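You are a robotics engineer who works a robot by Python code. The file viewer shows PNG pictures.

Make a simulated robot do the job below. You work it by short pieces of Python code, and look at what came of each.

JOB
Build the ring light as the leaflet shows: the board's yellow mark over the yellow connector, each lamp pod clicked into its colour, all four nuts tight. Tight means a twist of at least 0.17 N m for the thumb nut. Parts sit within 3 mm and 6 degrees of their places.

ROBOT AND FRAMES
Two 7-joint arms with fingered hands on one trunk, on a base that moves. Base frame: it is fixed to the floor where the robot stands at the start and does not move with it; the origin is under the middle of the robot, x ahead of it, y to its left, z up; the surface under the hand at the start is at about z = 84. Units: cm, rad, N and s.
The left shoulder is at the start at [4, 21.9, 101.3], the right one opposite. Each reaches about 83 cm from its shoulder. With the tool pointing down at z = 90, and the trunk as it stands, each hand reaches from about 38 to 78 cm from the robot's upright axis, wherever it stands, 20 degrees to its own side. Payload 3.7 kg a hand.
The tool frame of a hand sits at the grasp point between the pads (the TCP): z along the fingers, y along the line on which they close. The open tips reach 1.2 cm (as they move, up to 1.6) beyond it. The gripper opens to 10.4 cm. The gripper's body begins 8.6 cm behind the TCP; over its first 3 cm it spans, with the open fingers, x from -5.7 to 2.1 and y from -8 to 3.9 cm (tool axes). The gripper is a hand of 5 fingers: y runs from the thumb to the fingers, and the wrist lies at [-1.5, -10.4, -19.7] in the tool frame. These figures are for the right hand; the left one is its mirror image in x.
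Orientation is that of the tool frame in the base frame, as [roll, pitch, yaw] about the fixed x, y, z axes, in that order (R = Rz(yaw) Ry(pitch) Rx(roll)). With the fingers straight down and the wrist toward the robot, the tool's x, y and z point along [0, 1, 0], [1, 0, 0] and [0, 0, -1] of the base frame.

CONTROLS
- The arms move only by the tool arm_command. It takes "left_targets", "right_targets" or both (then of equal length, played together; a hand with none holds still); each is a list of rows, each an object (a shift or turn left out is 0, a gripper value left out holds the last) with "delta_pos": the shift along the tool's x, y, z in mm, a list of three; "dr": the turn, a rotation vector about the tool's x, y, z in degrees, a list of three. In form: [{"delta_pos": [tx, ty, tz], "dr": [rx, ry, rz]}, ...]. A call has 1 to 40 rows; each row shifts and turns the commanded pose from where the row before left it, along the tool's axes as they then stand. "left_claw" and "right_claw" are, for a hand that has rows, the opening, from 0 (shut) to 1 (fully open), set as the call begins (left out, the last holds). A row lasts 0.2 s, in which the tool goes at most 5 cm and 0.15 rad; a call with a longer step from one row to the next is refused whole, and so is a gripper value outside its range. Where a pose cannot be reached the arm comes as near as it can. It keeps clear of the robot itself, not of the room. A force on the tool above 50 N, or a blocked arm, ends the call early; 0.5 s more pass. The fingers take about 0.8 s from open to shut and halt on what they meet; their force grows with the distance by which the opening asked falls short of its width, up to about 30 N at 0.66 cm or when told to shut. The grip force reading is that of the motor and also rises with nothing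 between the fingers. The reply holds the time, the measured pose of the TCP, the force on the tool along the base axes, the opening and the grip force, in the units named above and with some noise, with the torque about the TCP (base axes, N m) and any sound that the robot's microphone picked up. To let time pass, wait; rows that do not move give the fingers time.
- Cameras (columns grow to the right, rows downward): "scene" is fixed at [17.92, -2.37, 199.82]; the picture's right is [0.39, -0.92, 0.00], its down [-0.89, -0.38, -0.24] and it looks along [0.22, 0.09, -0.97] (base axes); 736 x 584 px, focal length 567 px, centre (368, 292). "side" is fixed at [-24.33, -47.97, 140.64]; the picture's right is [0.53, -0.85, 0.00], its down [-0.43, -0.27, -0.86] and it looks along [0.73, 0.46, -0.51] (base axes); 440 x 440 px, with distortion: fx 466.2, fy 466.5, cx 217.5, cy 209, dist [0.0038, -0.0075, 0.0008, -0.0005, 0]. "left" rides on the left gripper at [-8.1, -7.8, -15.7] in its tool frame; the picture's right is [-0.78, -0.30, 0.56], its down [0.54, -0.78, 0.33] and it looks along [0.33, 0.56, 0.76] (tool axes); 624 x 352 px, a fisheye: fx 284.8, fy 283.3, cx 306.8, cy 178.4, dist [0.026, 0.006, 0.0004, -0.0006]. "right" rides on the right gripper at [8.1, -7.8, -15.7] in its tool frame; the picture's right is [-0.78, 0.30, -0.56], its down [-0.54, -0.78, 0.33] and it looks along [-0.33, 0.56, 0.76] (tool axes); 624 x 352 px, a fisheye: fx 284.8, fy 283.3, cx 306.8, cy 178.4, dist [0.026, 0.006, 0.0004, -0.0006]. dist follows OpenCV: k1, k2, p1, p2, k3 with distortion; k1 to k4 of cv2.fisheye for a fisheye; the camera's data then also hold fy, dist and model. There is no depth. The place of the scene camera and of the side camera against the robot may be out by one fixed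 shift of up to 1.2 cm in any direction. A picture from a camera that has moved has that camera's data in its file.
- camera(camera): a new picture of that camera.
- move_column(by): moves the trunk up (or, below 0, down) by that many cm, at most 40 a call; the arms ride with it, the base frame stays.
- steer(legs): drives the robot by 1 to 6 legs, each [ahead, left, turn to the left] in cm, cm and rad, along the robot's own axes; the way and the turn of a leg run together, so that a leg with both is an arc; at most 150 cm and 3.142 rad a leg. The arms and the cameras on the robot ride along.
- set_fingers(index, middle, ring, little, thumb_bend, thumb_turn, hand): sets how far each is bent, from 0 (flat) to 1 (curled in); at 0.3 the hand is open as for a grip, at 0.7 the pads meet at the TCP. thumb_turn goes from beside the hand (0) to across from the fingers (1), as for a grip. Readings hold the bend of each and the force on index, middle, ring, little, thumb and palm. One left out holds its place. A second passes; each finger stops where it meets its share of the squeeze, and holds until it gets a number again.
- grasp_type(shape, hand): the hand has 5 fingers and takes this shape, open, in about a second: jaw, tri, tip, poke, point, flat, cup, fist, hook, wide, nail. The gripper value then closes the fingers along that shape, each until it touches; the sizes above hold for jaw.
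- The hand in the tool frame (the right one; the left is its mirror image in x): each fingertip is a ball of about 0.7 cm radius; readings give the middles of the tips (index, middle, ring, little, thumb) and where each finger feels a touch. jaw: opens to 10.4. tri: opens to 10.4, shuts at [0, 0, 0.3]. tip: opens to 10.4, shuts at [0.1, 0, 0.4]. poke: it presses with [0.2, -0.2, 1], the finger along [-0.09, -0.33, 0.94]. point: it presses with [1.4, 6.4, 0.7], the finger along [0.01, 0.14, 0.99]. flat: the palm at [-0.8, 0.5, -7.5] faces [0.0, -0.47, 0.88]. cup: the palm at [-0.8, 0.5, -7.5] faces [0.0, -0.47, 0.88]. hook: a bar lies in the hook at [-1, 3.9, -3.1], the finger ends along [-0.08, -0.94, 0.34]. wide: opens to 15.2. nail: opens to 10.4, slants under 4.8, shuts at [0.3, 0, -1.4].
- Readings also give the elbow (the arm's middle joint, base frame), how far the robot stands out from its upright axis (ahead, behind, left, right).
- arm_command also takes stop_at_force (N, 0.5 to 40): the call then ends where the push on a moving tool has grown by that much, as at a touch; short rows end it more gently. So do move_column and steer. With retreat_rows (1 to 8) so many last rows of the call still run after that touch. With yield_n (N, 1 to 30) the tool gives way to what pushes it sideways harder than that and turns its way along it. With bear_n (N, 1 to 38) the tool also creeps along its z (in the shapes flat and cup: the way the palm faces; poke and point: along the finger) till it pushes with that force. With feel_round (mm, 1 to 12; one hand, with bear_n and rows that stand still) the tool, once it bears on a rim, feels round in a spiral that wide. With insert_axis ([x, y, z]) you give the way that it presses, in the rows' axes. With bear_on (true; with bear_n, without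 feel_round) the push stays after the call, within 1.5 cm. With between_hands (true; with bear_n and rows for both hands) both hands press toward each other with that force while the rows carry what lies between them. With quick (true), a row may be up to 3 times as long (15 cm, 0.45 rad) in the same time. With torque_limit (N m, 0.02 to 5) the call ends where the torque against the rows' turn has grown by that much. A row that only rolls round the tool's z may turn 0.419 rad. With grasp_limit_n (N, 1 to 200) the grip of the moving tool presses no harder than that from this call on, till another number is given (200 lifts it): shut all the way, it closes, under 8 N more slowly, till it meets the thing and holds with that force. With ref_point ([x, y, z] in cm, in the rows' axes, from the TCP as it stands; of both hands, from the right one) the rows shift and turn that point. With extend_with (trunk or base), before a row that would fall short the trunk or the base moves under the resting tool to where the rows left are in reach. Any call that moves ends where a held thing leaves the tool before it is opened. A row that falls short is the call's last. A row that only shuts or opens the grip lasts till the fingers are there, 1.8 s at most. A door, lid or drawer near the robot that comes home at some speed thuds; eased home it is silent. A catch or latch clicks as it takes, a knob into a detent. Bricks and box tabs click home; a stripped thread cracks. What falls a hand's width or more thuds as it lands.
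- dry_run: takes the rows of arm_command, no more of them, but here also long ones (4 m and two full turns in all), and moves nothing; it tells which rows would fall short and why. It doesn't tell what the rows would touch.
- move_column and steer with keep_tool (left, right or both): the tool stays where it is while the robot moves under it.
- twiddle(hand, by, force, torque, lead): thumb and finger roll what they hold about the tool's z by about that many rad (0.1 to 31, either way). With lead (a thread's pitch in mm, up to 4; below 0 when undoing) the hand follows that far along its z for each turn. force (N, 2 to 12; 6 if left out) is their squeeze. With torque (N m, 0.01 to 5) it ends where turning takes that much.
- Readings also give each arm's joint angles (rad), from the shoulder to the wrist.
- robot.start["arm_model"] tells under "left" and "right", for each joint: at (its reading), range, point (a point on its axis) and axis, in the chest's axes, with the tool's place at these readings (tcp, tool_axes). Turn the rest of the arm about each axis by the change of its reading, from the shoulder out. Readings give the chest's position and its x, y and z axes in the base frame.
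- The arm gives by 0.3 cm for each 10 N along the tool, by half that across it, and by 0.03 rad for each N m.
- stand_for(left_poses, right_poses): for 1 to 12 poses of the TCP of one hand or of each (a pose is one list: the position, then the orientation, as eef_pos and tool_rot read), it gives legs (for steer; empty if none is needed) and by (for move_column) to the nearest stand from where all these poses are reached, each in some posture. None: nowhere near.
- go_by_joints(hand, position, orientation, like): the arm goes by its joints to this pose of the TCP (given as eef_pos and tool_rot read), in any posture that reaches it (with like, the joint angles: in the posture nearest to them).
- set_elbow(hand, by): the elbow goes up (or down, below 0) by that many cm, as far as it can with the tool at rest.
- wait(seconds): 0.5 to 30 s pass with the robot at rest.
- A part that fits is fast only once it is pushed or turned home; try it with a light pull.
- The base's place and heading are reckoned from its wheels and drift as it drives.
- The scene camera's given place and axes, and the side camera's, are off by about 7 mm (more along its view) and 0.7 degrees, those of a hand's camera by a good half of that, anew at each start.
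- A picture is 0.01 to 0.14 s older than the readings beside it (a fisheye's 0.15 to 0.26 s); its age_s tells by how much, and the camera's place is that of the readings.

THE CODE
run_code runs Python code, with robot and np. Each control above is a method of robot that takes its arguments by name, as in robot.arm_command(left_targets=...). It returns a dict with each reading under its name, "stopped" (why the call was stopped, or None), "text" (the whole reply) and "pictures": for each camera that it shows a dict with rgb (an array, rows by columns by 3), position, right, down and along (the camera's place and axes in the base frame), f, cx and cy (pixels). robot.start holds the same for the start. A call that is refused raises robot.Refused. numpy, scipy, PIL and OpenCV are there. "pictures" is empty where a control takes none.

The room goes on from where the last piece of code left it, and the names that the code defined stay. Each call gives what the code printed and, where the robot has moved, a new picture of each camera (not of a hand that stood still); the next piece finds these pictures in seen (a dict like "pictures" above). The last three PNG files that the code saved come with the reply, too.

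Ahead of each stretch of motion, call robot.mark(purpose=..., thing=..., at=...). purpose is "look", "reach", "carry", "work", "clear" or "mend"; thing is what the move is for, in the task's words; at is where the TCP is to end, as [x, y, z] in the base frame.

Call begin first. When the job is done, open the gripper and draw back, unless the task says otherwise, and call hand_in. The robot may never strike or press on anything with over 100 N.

Request:
begin()

```text
The code runs in /workdir/runs/start0.
time: 0.0
left_eef_pos: [42.59, -2.26, 114.89]
left_tool_rot: [-3.139, -0.001, 1.572]
left_wrist_force: [-0.2, 0.0, -0.3]
left_ft_torque: [0.0, -0.01, 0.0]
left_finger_gap: 10.35
left_grip_force: 0.1
left_shape: jaw
left_bend: [0.3, 0.3, 0.3, 0.3, 0.3, 0.97]
left_finger forces: [0.0, 0.0, 0.0, 0.1, 0.0, 0.1]
left_fingertips: [[-0.58, 5.85, 0.24], [1.12, 5.91, 0.39], [2.8, 6.01, 0.03], [4.3, 5.71, -1.96], [0.02, -5.89, 0.21]]
left_joint angles: [2.128, 0.127, -1.115, 1.414, 1.403, -1.993, 1.232]
left_elbow: [30.58, 24.32, 119.02]
right_eef_pos: [34.11, -39.38, 109.17]
right_tool_rot: [-3.141, -0.003, 1.572]
right_wrist_force: [0.1, 0.1, -0.2]
right_ft_torque: [-0.02, 0.0, 0.0]
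right_finger_gap: 10.38
right_grip_force: 0.2
right_shape: jaw
right_bend: [0.3, 0.3, 0.3, 0.3, 0.3, 0.97]
right_finger forces: [0.1, 0.0, 0.0, 0.0, 0.0, 0.1]
right_fingertips: [[0.61, 5.76, 0.28], [-1.11, 5.94, 0.44], [-2.92, 5.89, -0.05], [-4.32, 5.72, -1.84], [-0.02, -5.87, 0.22]]
right_joint angles: [0.358, 1.923, 0.387, 1.899, 1.915, -1.538, 0.44]
right_elbow: [1.43, -51.45, 112.92]
trunk travel left (down, up): [-25.0, 22.1]
robot x, y, heading: [0.05, 0.05, -0.001]
stands out: [50.2, 41.9, 31.1, 59.0]
chest position: [0.07, -0.24, 101.1]
chest axes: [[1.0, 0.0, -0.0004], [0.0, 1.0, 0.0019], [0.0004, -0.0019, 1.0]]
at 0 s; pictures: scene, right, left, side
```

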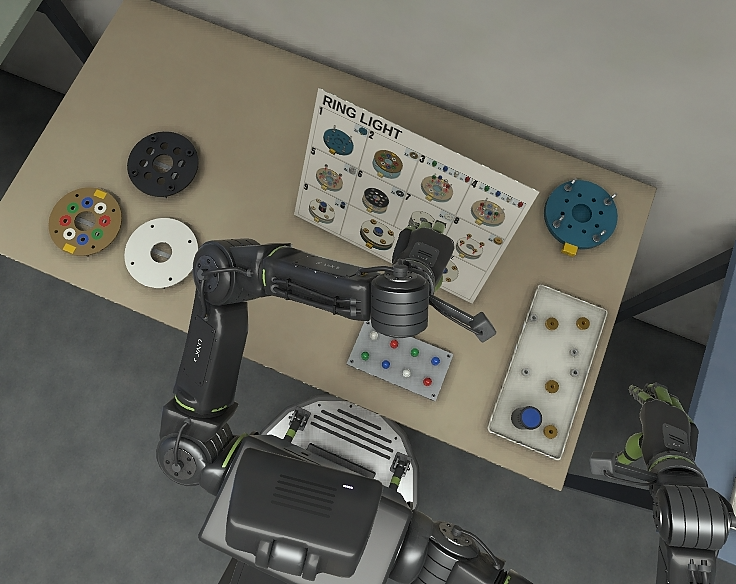

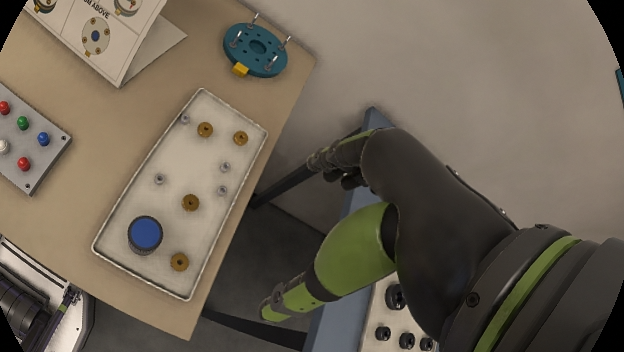

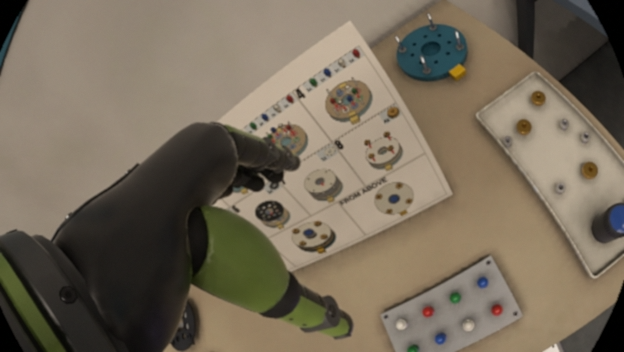

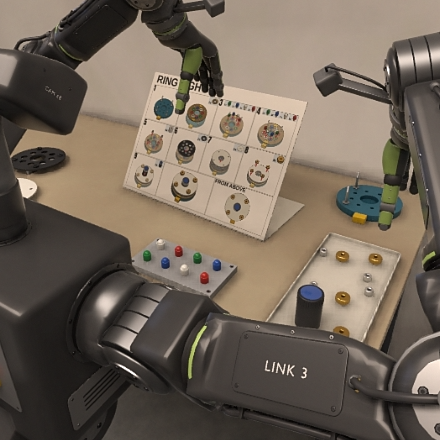

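```python
import cv2, os
from PIL import Image
print(robot.start.keys())
P = robot.start['pictures']
for k,v in P.items():
    print(k, {kk:(vv if kk!='rgb' else vv.shape) for kk,vv in v.items()})
def crop(img, x0,y0,x1,y1, s, name):
    c = img[y0:y1, x0:x1]
    c = cv2.resize(c, None, fx=s, fy=s, interpolation=cv2.INTER_CUBIC)
    Image.fromarray(c).save(name)
crop(P['scene']['rgb'], 280,75,560,315,5,'a.png')
crop(P['side']['rgb'], 110,60,320,250,6,'b.png')
crop(P['left']['rgb'], 200,10,470,290,5,'c.png')
print(robot.start['arm_model'])
```

```text
dict_keys(['stopped', 'text', 'time', 'left_eef_pos', 'left_tool_rot', 'left_wrist_force', 'left_ft_torque', 'left_finger_gap', 'left_grip_force', 'left_shape', 'left_bend', 'left_finger forces', 'left_fingertips', 'left_joint angles', 'left_elbow', 'right_eef_pos', 'right_tool_rot', 'right_wrist_force', 'right_ft_torque', 'right_finger_gap', 'right_grip_force', 'right_shape', 'right_bend', 'right_finger forces', 'right_fingertips', 'right_joint angles', 'right_elbow', 'trunk travel left (down, up)', 'robot x, y, heading', 'stands out', 'chest position', 'chest axes', 'pictures', 'arm_model'])
scene {'position': array([ 17.92,  -2.37, 199.82]), 'right': array([ 0.3925, -0.9198,  0.    ]), 'down': array([-0.8927, -0.3809, -0.2409]), 'along': array([ 0.2216,  0.0946, -0.9705]), 'f': 567.3, 'cx': 368.0, 'cy': 292.0, 'age_s': 0.044, 'rgb': (584, 736, 3)}
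right {'position': array([ 26.3 , -31.22, 124.88]), 'right': array([ 0.2979, -0.7767,  0.555 ]), 'down': array([-0.7769, -0.5352, -0.3318]), 'along': array([ 0.5547, -0.3324, -0.7628]), 'f': 284.8, 'cx': 306.8, 'cy': 178.4, 'fy': 283.3, 'dist': array([ 0.026 ,  0.006 ,  0.0004, -0.0006]), 'model': 'fisheye', 'age_s': 0.201, 'rgb': (352, 624, 3)}
left {'position': array([ 34.68, -10.46, 130.64]), 'right': array([-0.2954, -0.7758, -0.5575]), 'down': array([-0.7773,  0.5344, -0.3319]), 'along': array([ 0.5555,  0.3353, -0.7609]), 'f': 284.8, 'cx': 306.8, 'cy': 178.4, 'fy': 283.3, 'dist': array([ 0.026 ,  0.006 ,  0.0004, -0.0006]), 'model': 'fisheye', 'age_s': 0.187, 'rgb': (352, 624, 3)}
side {'position': array([-24.33, -47.97, 140.64]), 'right': array([ 0.5344, -0.8452,  0.    ]), 'down': array([-0.4285, -0.2709, -0.862 ]), 'along': array([ 0.7286,  0.4606, -0.5069]), 'f': 466.2, 'cx': 217.5, 'cy': 209.0, 'fy': 466.5, 'dist': array([ 0.0038, -0.0075,  0.0008, -0.0005,  0.    ]), 'model': 'radial', 'age_s': 0.036, 'rgb': (440, 440, 3)}
{'left': {'at': [2.12843, 0.12741, -1.11492, 1.41302, 1.40255, -1.99229, 1.23168], 'range': [[-1.15192, 2.96706], [-0.40143, 2.56563], [-2.56563, 2.56563], [0.03491, 2.51327], [-2.86234, 2.86234], [-2.00713, 2.00713], [-3.00197, 3.00197]], 'point': [[3.96, 15.26, 0.03], [3.96, 22.11, 0.02], [11.97, 23.33, 5.01], [30.38, 24.39, 17.54], [32.06, 16.88, 23.24], [32.01, -0.21, 33.45], [35.32, -0.22, 29.06]], 'axis': [[0.0, -1.0, 0.0019], [-0.5295, 0.0016, 0.8483], [-0.8415, -0.128, -0.5249], [0.5228, -0.4381, -0.7312], [0.0024, 0.8585, -0.5127], [-0.7529, -0.3359, -0.566], [-0.6016, 0.0022, 0.7988]], 'slides': [False, False, False, False, False, False, False], 'tcp': [42.45, -1.77, 13.73], 'tool_axes': [[-0.0014, 1.0, -0.0038], [1.0, 0.0014, -0.0003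], [-0.0003, -0.0038, -1.0]]}, 'right': {'at': [0.35779, 1.923, 0.38729, 1.89892, 1.91498, -1.53729, 0.43965], 'range': [[-1.15192, 2.96706], [-0.40143, 2.56563], [-2.56563, 2.56563], [0.03491, 2.51327], [-2.86234, 2.86234], [-2.00713, 2.00713], [-3.00197, 3.00197]], 'point': [[3.96, -14.86, 0.09], [3.96, -21.72, 0.1], [2.81, -30.64, 3.19], [1.61, -51.21, 11.72], [8.82, -48.9, 17.6], [23.59, -40.4, 27.89], [26.91, -40.41, 23.5]], 'axis': [[0.0, -1.0, 0.0019], [-0.9366, -0.0007, -0.3505], [-0.1209, -0.938, 0.325], [-0.6583, 0.3208, 0.6809], [0.7423, 0.4268, 0.5166], [0.3398, -0.9042, 0.2589], [0.6021, -0.0023, -0.7984]], 'slides': [False, False, False, False, False, False, False], 'tcp': [34.05, -38.96, 8.16], 'tool_axes': [[0.0, 1.0, -0.0029], [1.0, 0.0, 0.0004], [0.0004, -0.0029, -1.0]]}}
at 0 s; pictures: a.png, b.png, c.png
```

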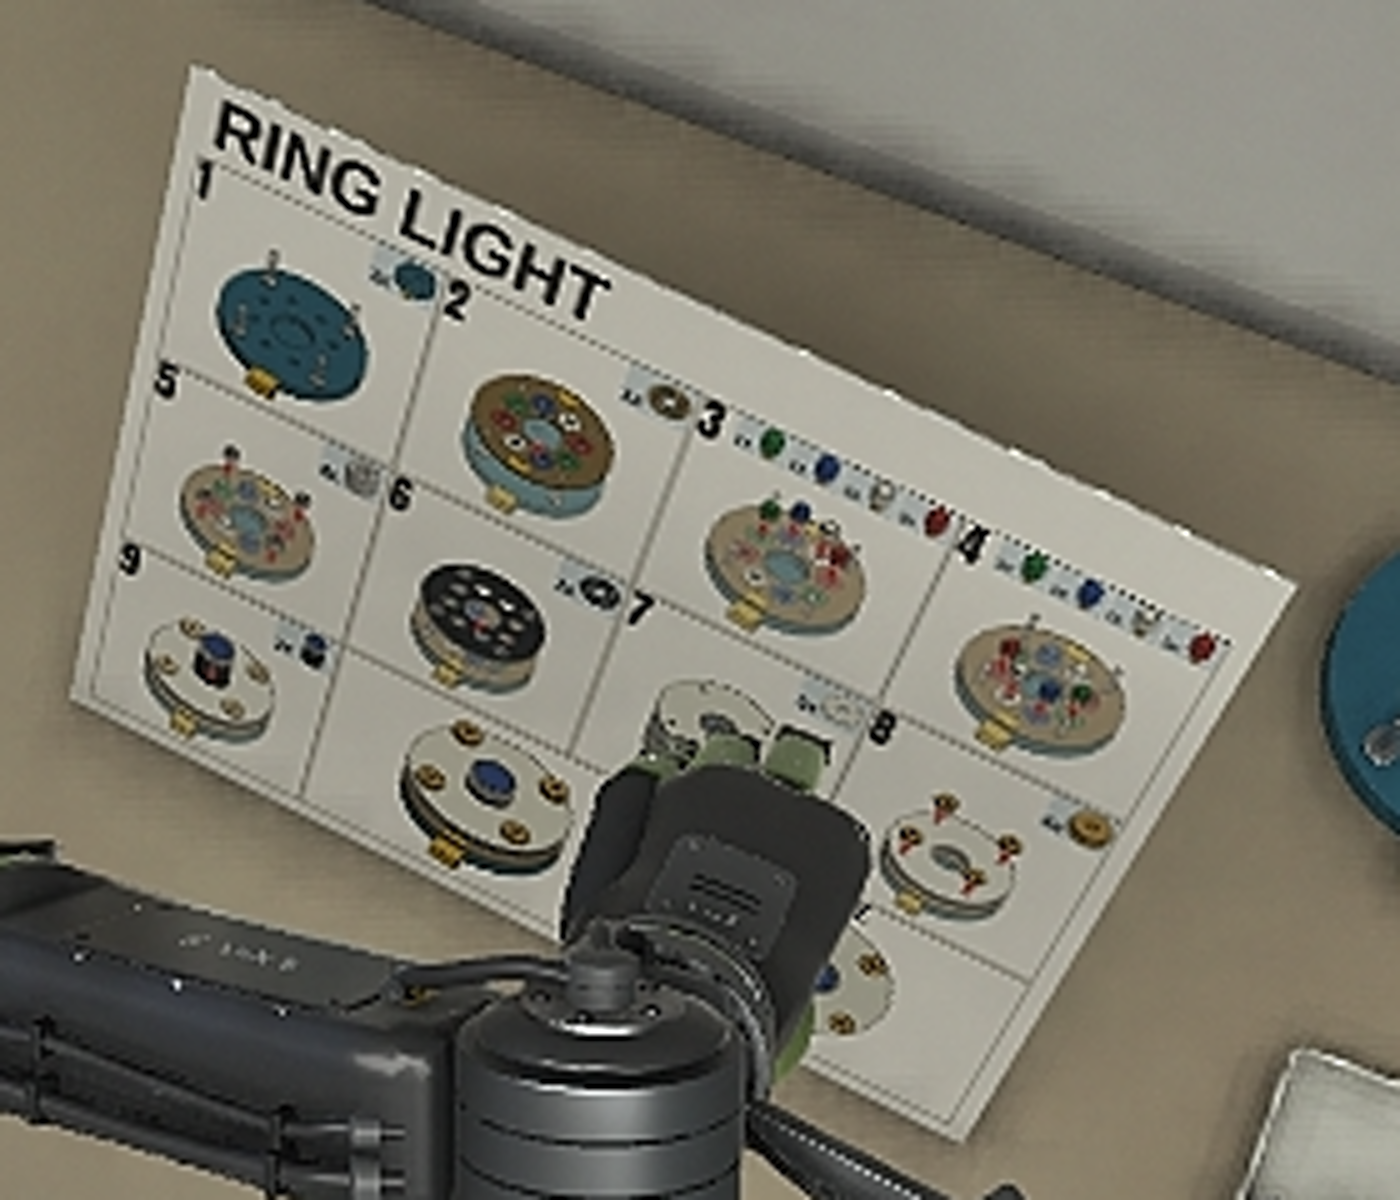

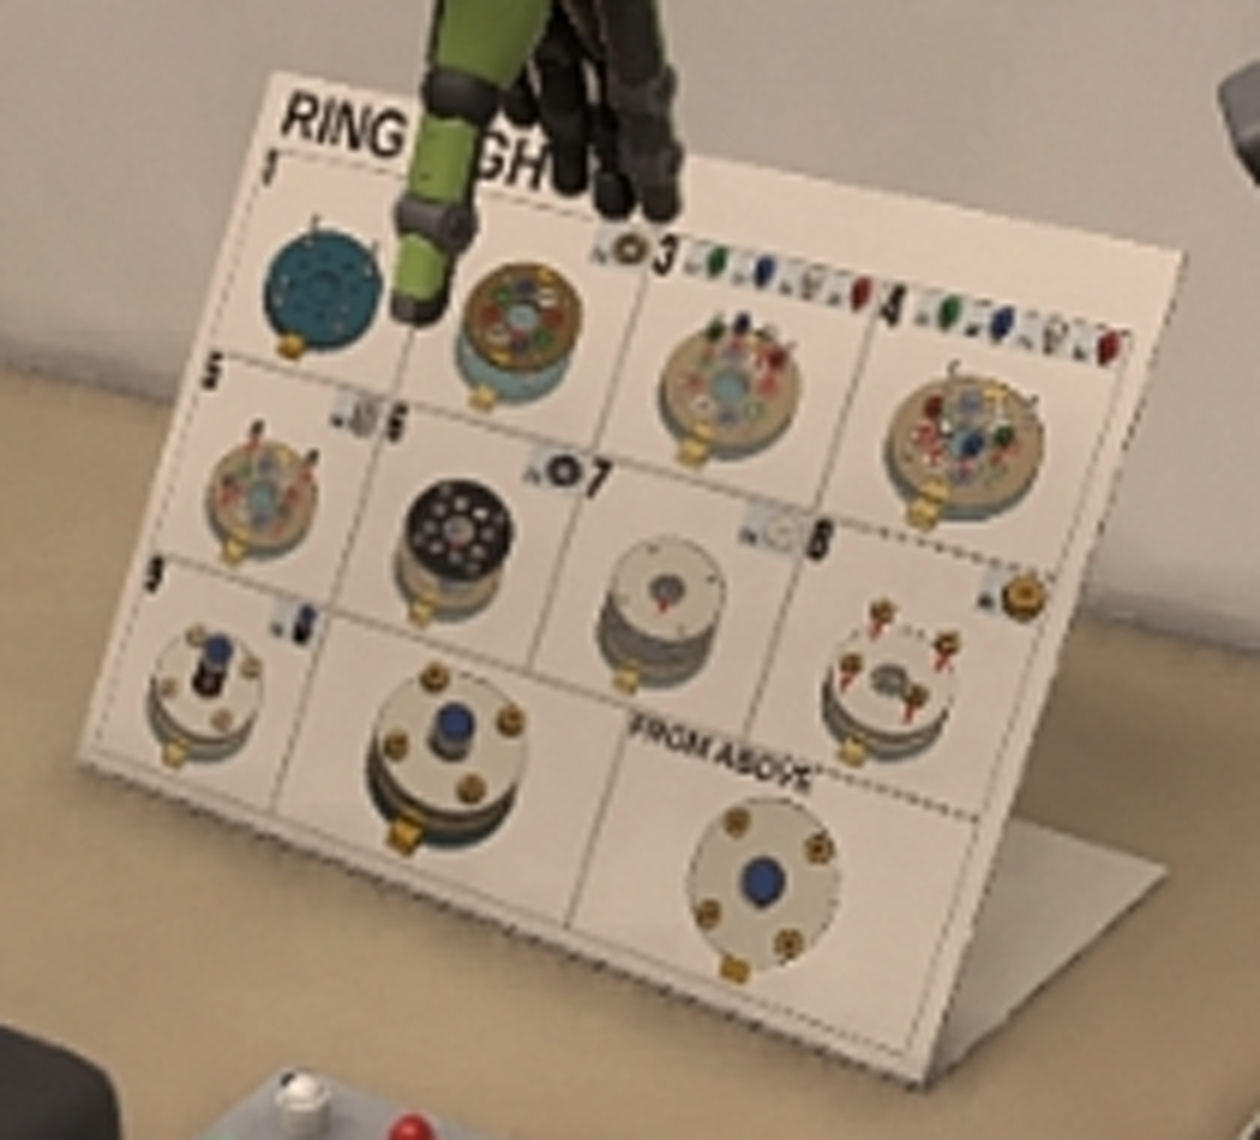

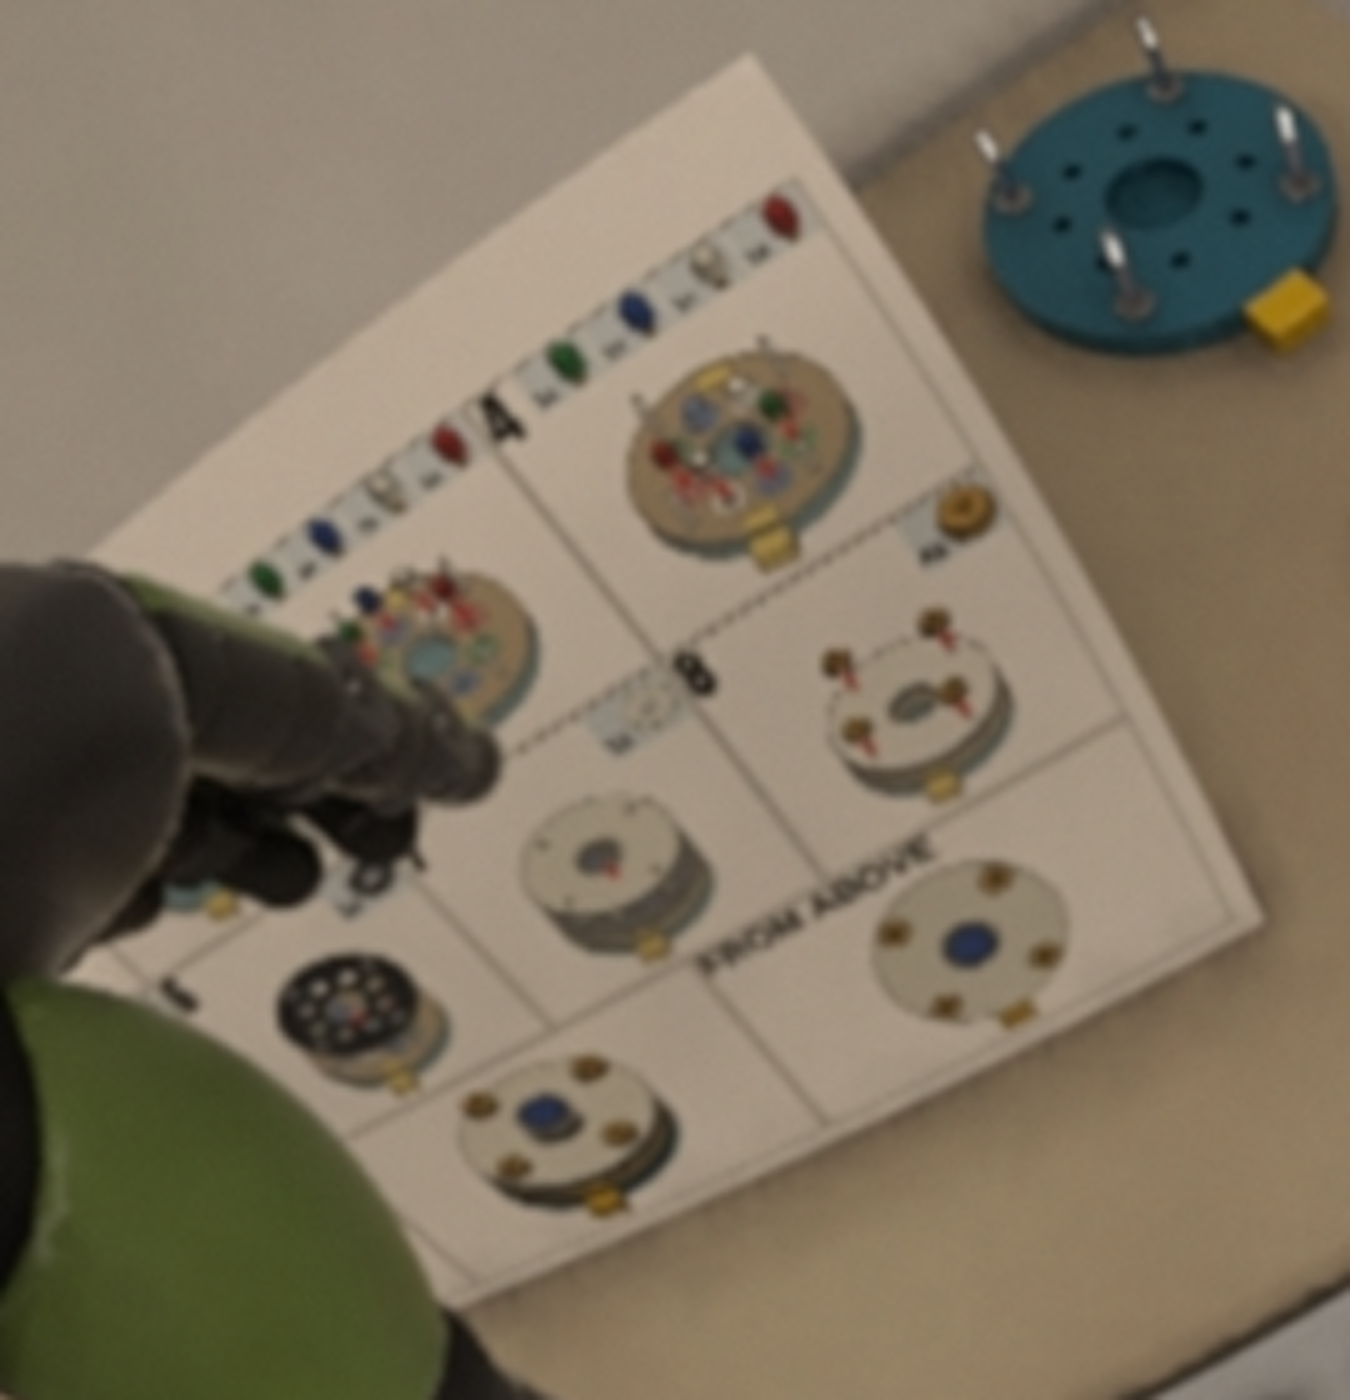

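```python
def avg(cam, n=8):
    ims=[]
    for i in range(n):
        r = robot.camera(camera=cam)
        p = r['pictures'][cam]
        ims.append(p['rgb'].astype(np.float32))
    q = dict(p); q['rgb'] = np.clip(np.mean(ims,0),0,255).astype(np.uint8); q['f32']=np.mean(ims,0)
    return q
S0 = avg('scene',10)
print(r if False else '')
crop(S0['rgb'], 35,115,215,300,7,'a.png')
crop(S0['rgb'], 520,160,650,275,9,'b.png')
crop(S0['rgb'], 335,275,620,470,5,'c.png')
```

```text
at 0 s; pictures: a.png, b.png, c.png
```

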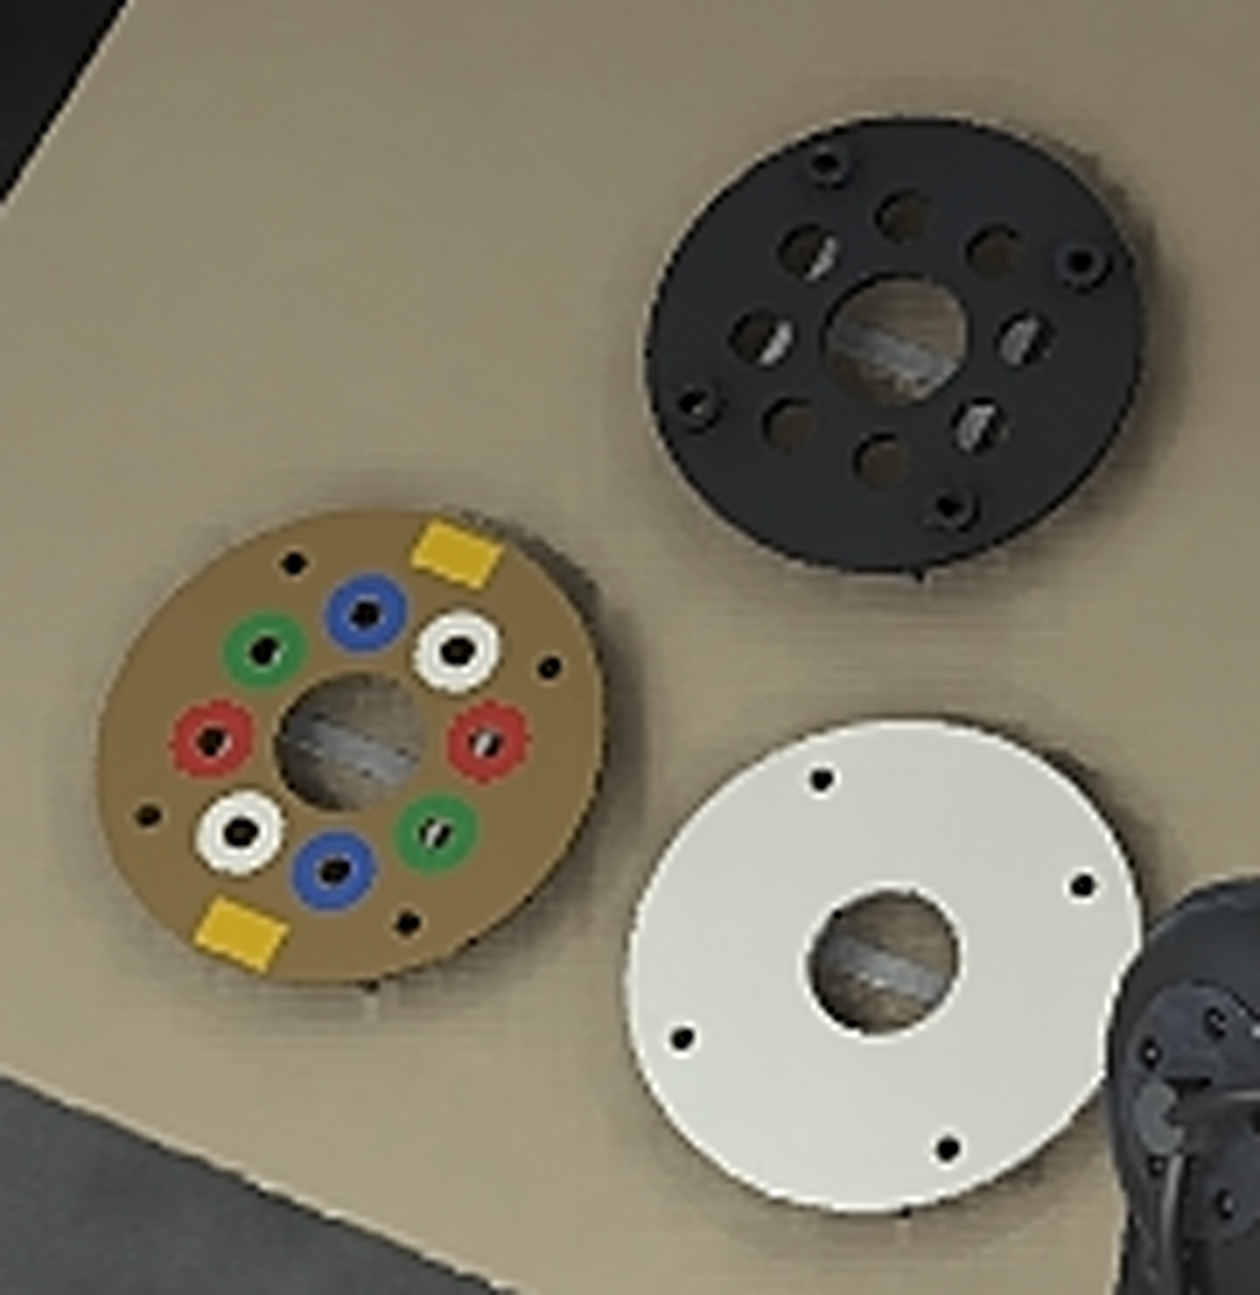

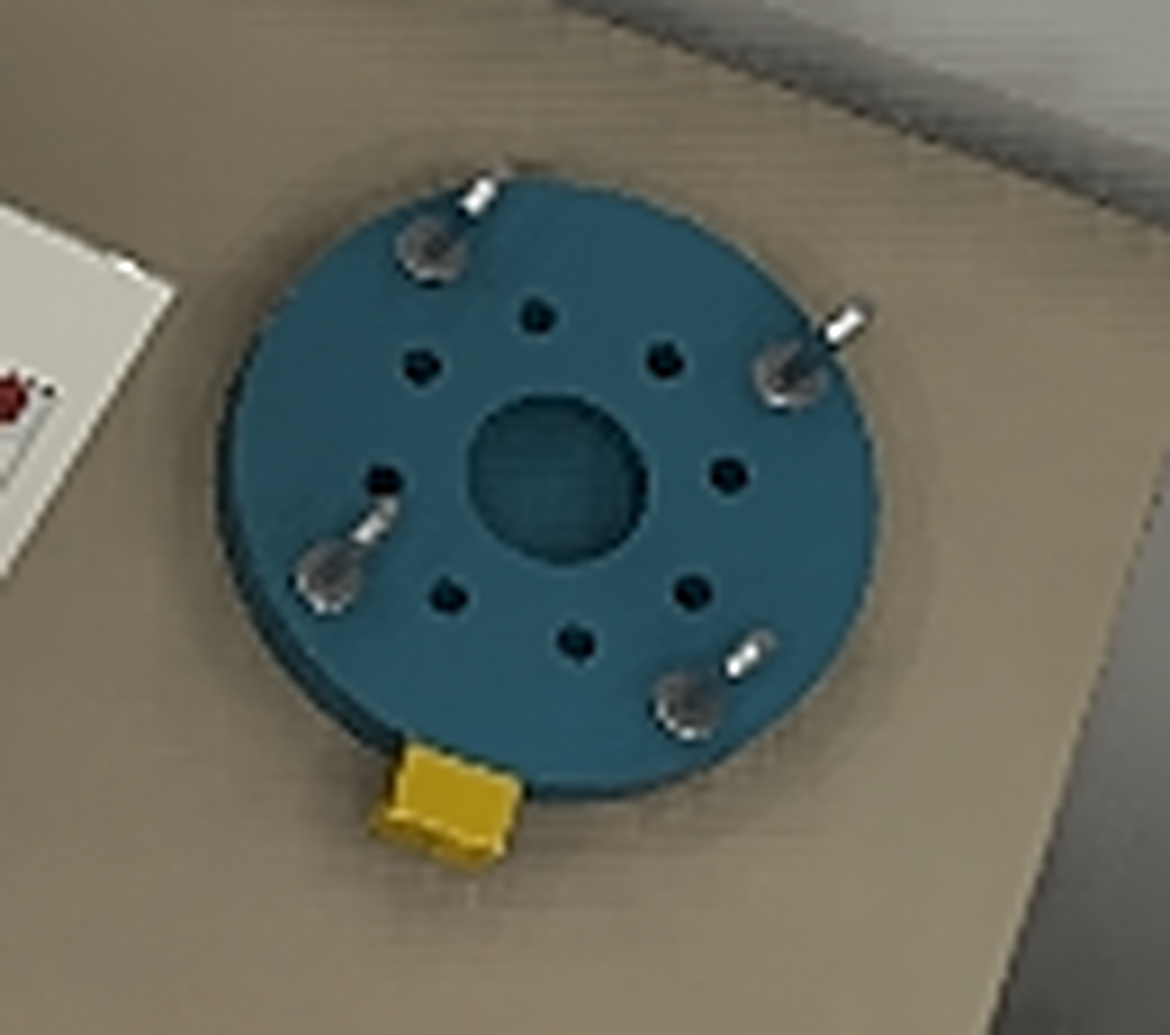

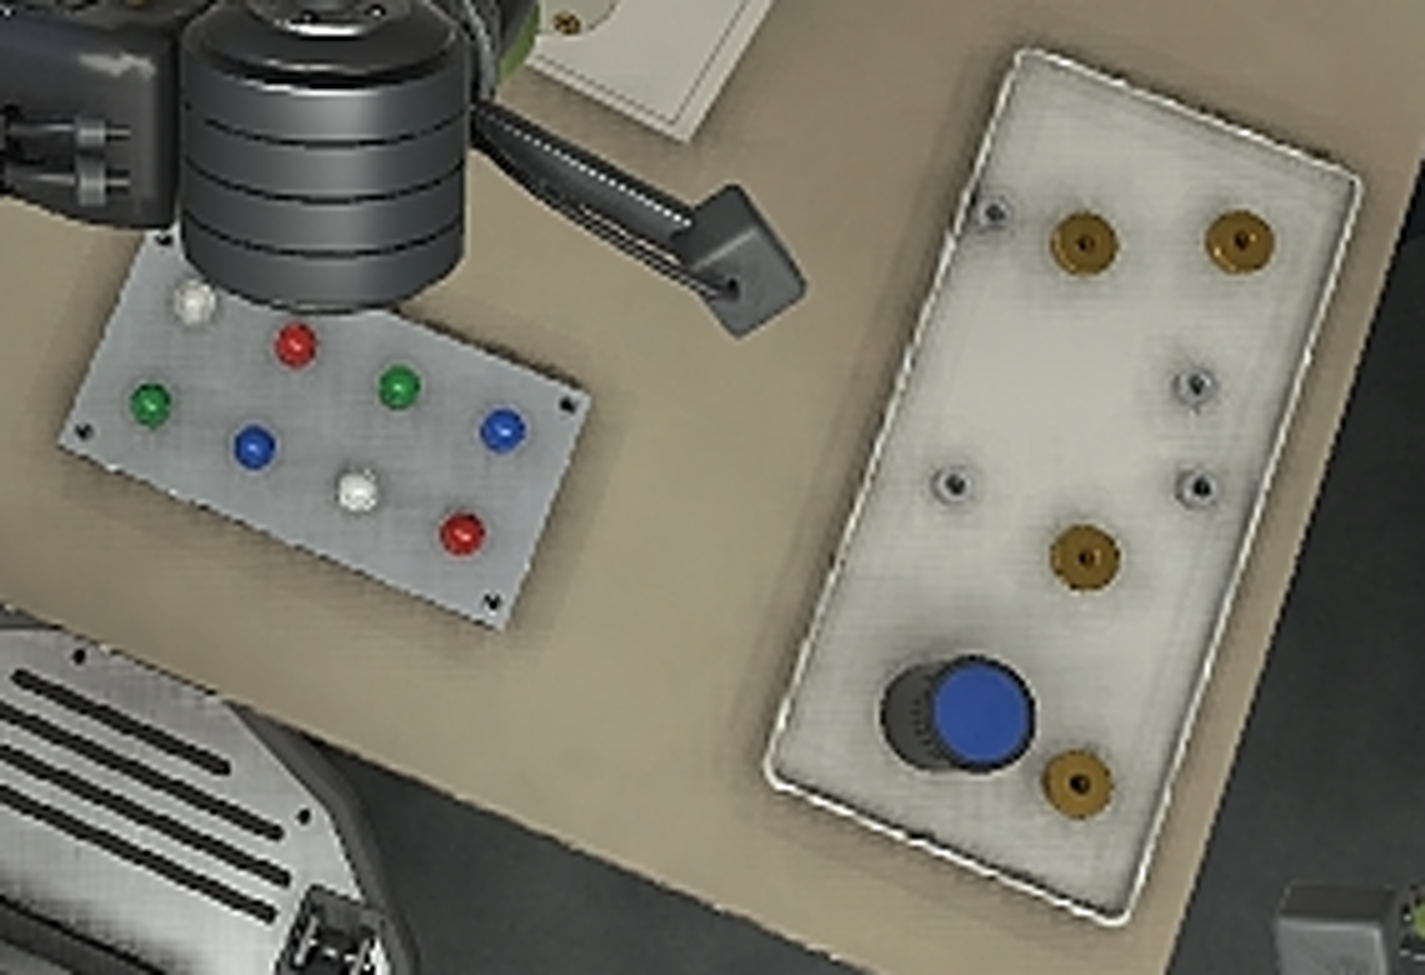

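```python
from scipy.spatial.transform import Rotation as Rot
def ray(c, u, v):
    u=np.asarray(u,float); v=np.asarray(v,float)
    fy=c.get('fy',c['f'])
    x=(u-c['cx'])/c['f']; y=(v-c['cy'])/fy
    m=c.get('model',None)
    if m=='fisheye':
        thd=np.hypot(x,y); th=thd.copy(); k=c['dist']
        for i in range(12):
            th=thd/(1+k[0]*th**2+k[1]*th**4+k[2]*th**6+k[3]*th**8)
        s=np.sin(th)/np.maximum(thd,1e-12)
        d=np.stack([x*s,y*s,np.cos(th)],-1)
    elif m=='radial':
        k1,k2,p1,p2,k3=c['dist']; xx=x.copy(); yy=y.copy()
        for i in range(10):
            r2=xx*xx+yy*yy; rad=1+k1*r2+k2*r2**2+k3*r2**3
            dx=2*p1*xx*yy+p2*(r2+2*xx*xx); dy=p1*(r2+2*yy*yy)+2*p2*xx*yy
            xx=(x-dx)/rad; yy=(y-dy)/rad
        d=np.stack([xx,yy,np.ones_like(xx)],-1)
    else:
        d=np.stack([x,y,np.ones_like(x)],-1)
    M=np.stack([c['right'],c['down'],c['along']],0)
    d=d@M
    return d/np.linalg.norm(d,axis=-1,keepdims=True)
def proj(c,Pw):
    Pw=np.asarray(Pw,float)
    M=np.stack([c['right'],c['down'],c['along']],0)
    q=(Pw-c['position'])@np.linalg.inv(M)
    fy=c.get('fy',c['f']); m=c.get('model',None)
    if m=='fisheye':
        r=np.hypot(q[...,0],q[...,1]); th=np.arctan2(r,q[...,2]); k=c['dist']
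        thd=th*(1+k[0]*th**2+k[1]*th**4+k[2]*th**6+k[3]*th**8)
        x=q[...,0]/np.maximum(r,1e-12)*thd; y=q[...,1]/np.maximum(r,1e-12)*thd
    else:
        x=q[...,0]/q[...,2]; y=q[...,1]/q[...,2]
        if m=='radial':
            k1,k2,p1,p2,k3=c['dist']; r2=x*x+y*y; rad=1+k1*r2+k2*r2**2+k3*r2**3
            x,y=x*rad+2*p1*x*y+p2*(r2+2*x*x), y*rad+p1*(r2+2*y*y)+2*p2*x*y
    return np.stack([x*c['f']+c['cx'],y*fy+c['cy']],-1)
def onz(c,u,v,z):
    d=ray(c,u,v); t=(z-c['position'][2])/d[...,2]
    return c['position']+d*np.asarray(t)[...,None]
def tri(obs):
    A=np.zeros((3,3)); b=np.zeros(3)
    for c,u,v in obs:
        d=ray(c,u,v); Q=np.eye(3)-np.outer(d,d); A+=Q; b+=Q@c['position']
    X=np.linalg.solve(A,b)
    return X,[np.round(proj(c,X)-[u,v],1) for c,u,v in obs]
def ortho(c,x0,x1,y0,y1,z,ppc):
    # picture up = +x, left = +y
    xs=x1-(np.arange(int((x1-x0)*ppc))+0.5)/ppc; ys=y1-(np.arange(int((y1-y0)*ppc))+0.5)/ppc
    X,Y=np.meshgrid(xs,ys,indexing='ij')
    uv=proj(c,np.stack([X,Y,np.full_like(X,z)],-1)).astype(np.float32)
    return cv2.remap(c['rgb'],uv[...,0],uv[...,1],cv2.INTER_CUBIC)
def grid(im,x0,x1,y0,y1,ppc,step=5):
    im=im.copy()
    for x in np.arange(np.ceil(x0/step)*step,x1,step):
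        r=int((x1-x)*ppc); cv2.line(im,(0,r),(im.shape[1],r),(255,255,0),1); cv2.putText(im,'%g'%x,(2,r-2),0,0.45,(255,0,0),1)
    for y in np.arange(np.ceil(y0/step)*step,y1,step):
        cc=int((y1-y)*ppc); cv2.line(im,(cc,0),(cc,im.shape[0]),(255,255,0),1); cv2.putText(im,'%g'%y,(cc+2,12),0,0.45,(255,0,0),1)
    return im
def save(im,n): Image.fromarray(im).save(n)
D0=avg('side',10); L0=avg('left',8); R0=avg('right',8)
save(grid(ortho(S0,10,95,-60,80,84,10),10,95,-60,80,10,10),'a.png')
src=np.float32([[318.5,88],[539,192],[472.5,303],[294.5,214]]); dst=np.float32([[0,0],[1500,0],[1500,1060],[0,1060]])
save(cv2.warpPerspective(S0['rgb'],cv2.getPerspectiveTransform(src,dst),(1500,1060),flags=cv2.INTER_LANCZOS4),'b.png')
src=np.float32([[155,71.5],[307.5,101.5],[263.5,240.5],[122.5,186]])
save(cv2.warpPerspective(D0['rgb'],cv2.getPerspectiveTransform(src,dst),(1500,1060),flags=cv2.INTER_LANCZOS4),'c.png')
```

```text
at 0 s; pictures: a.png, b.png, c.png
```

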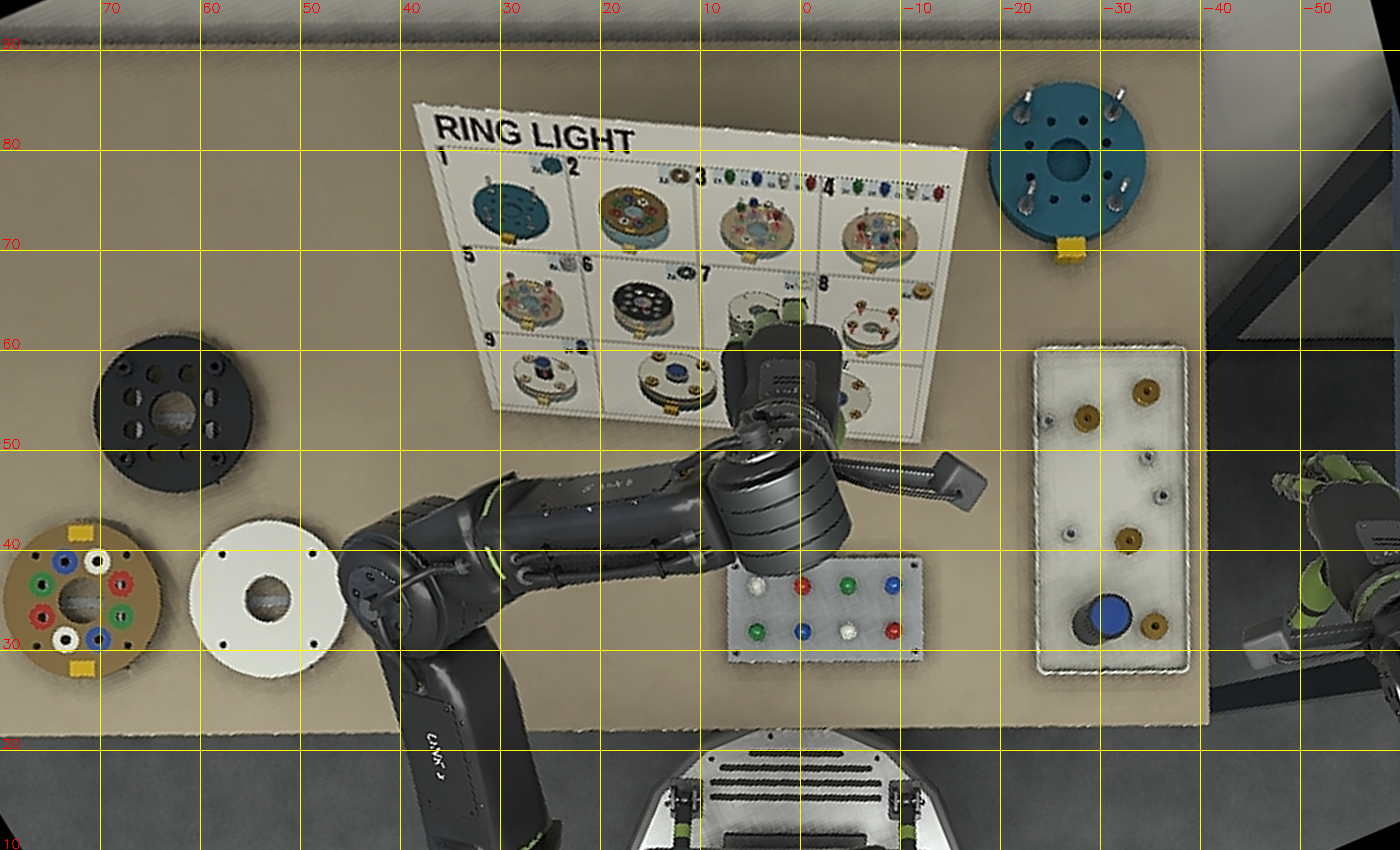

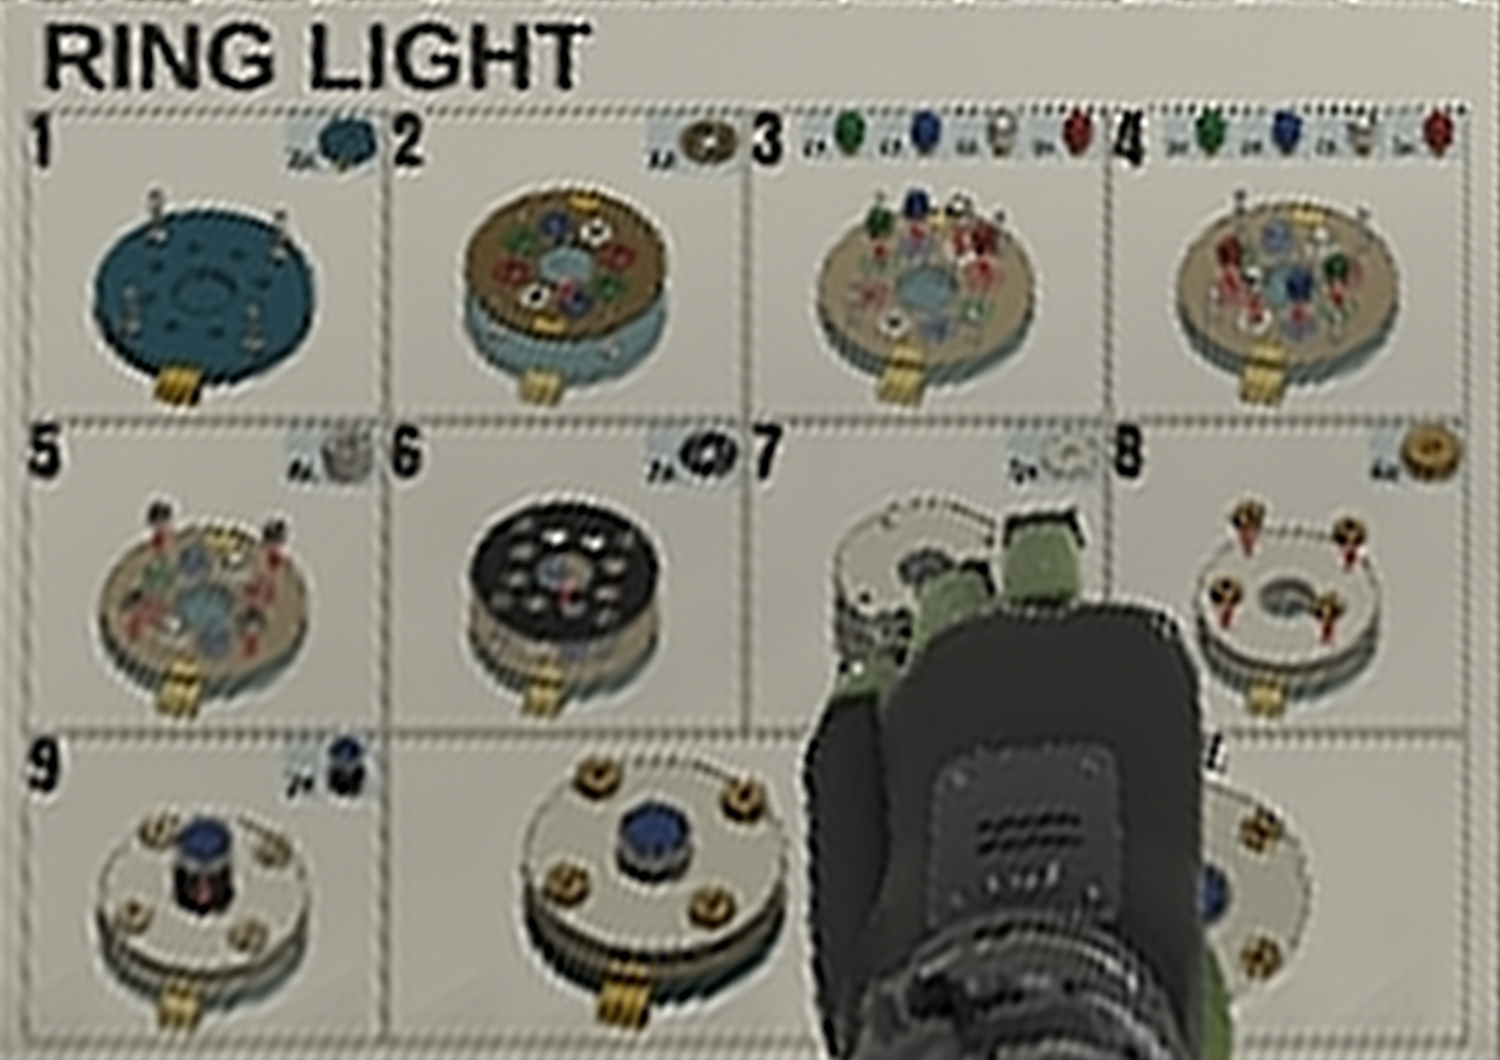

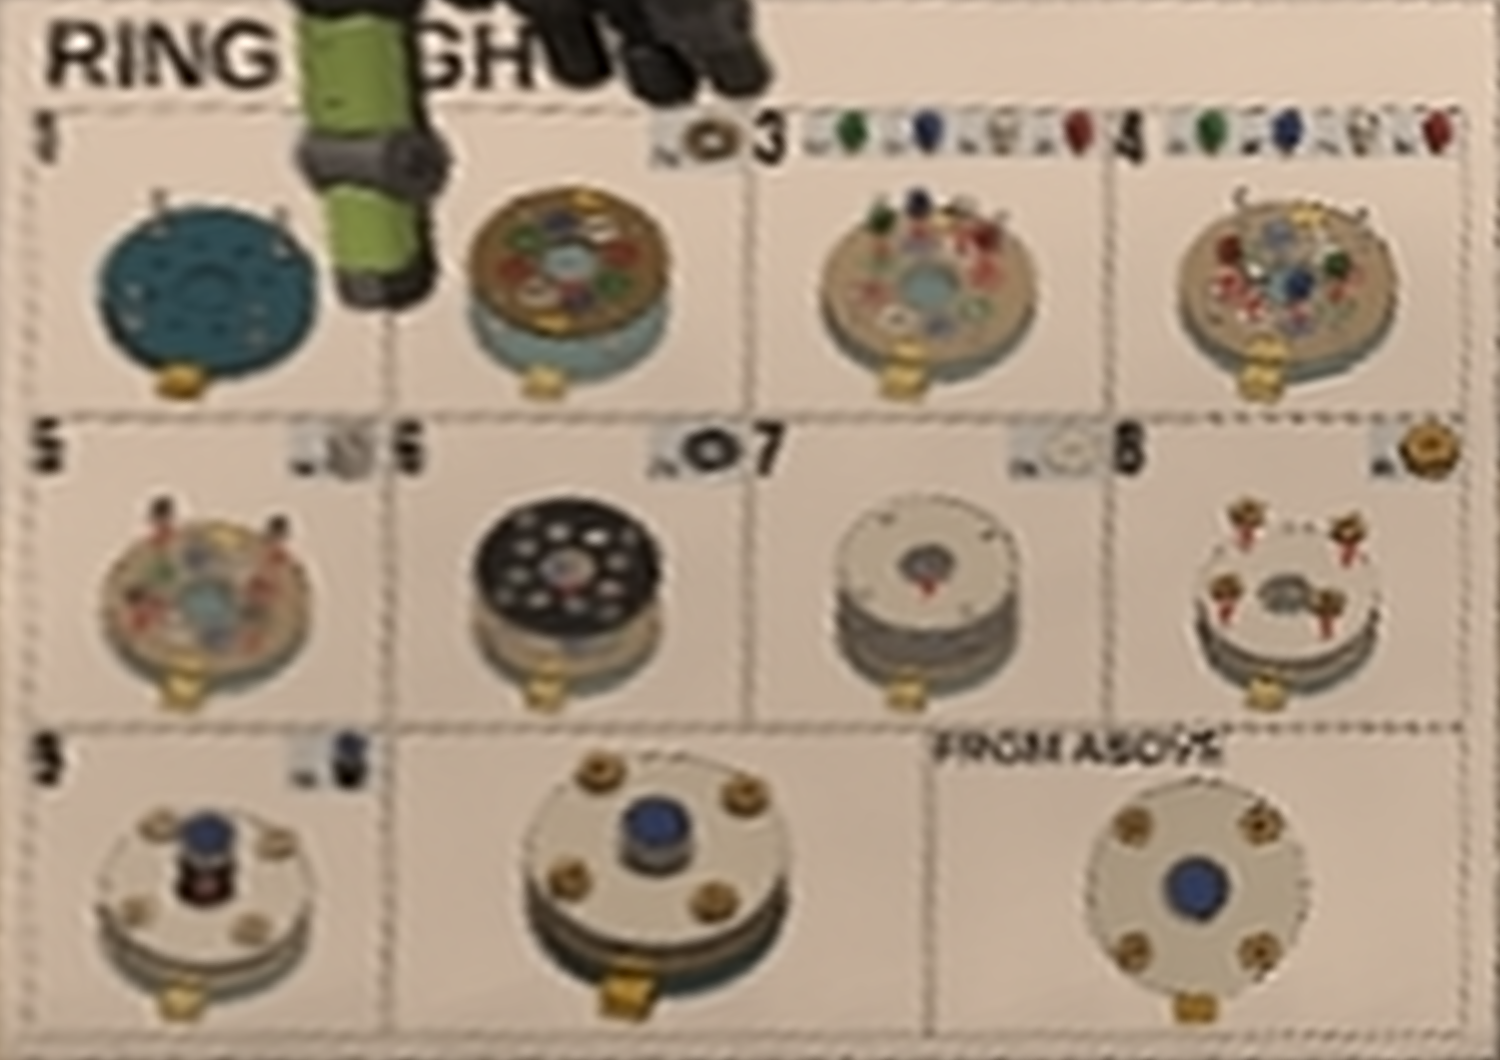

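```python
crop(S0['rgb'], 140,370,560,584,3.4,'a.png')
crop(R0['rgb'], 0,0,624,352,2.4,'b.png')
crop(D0['rgb'], 0,0,440,440,3,'c.png')
```

```text
at 0 s; pictures: a.png, b.png, c.png
```

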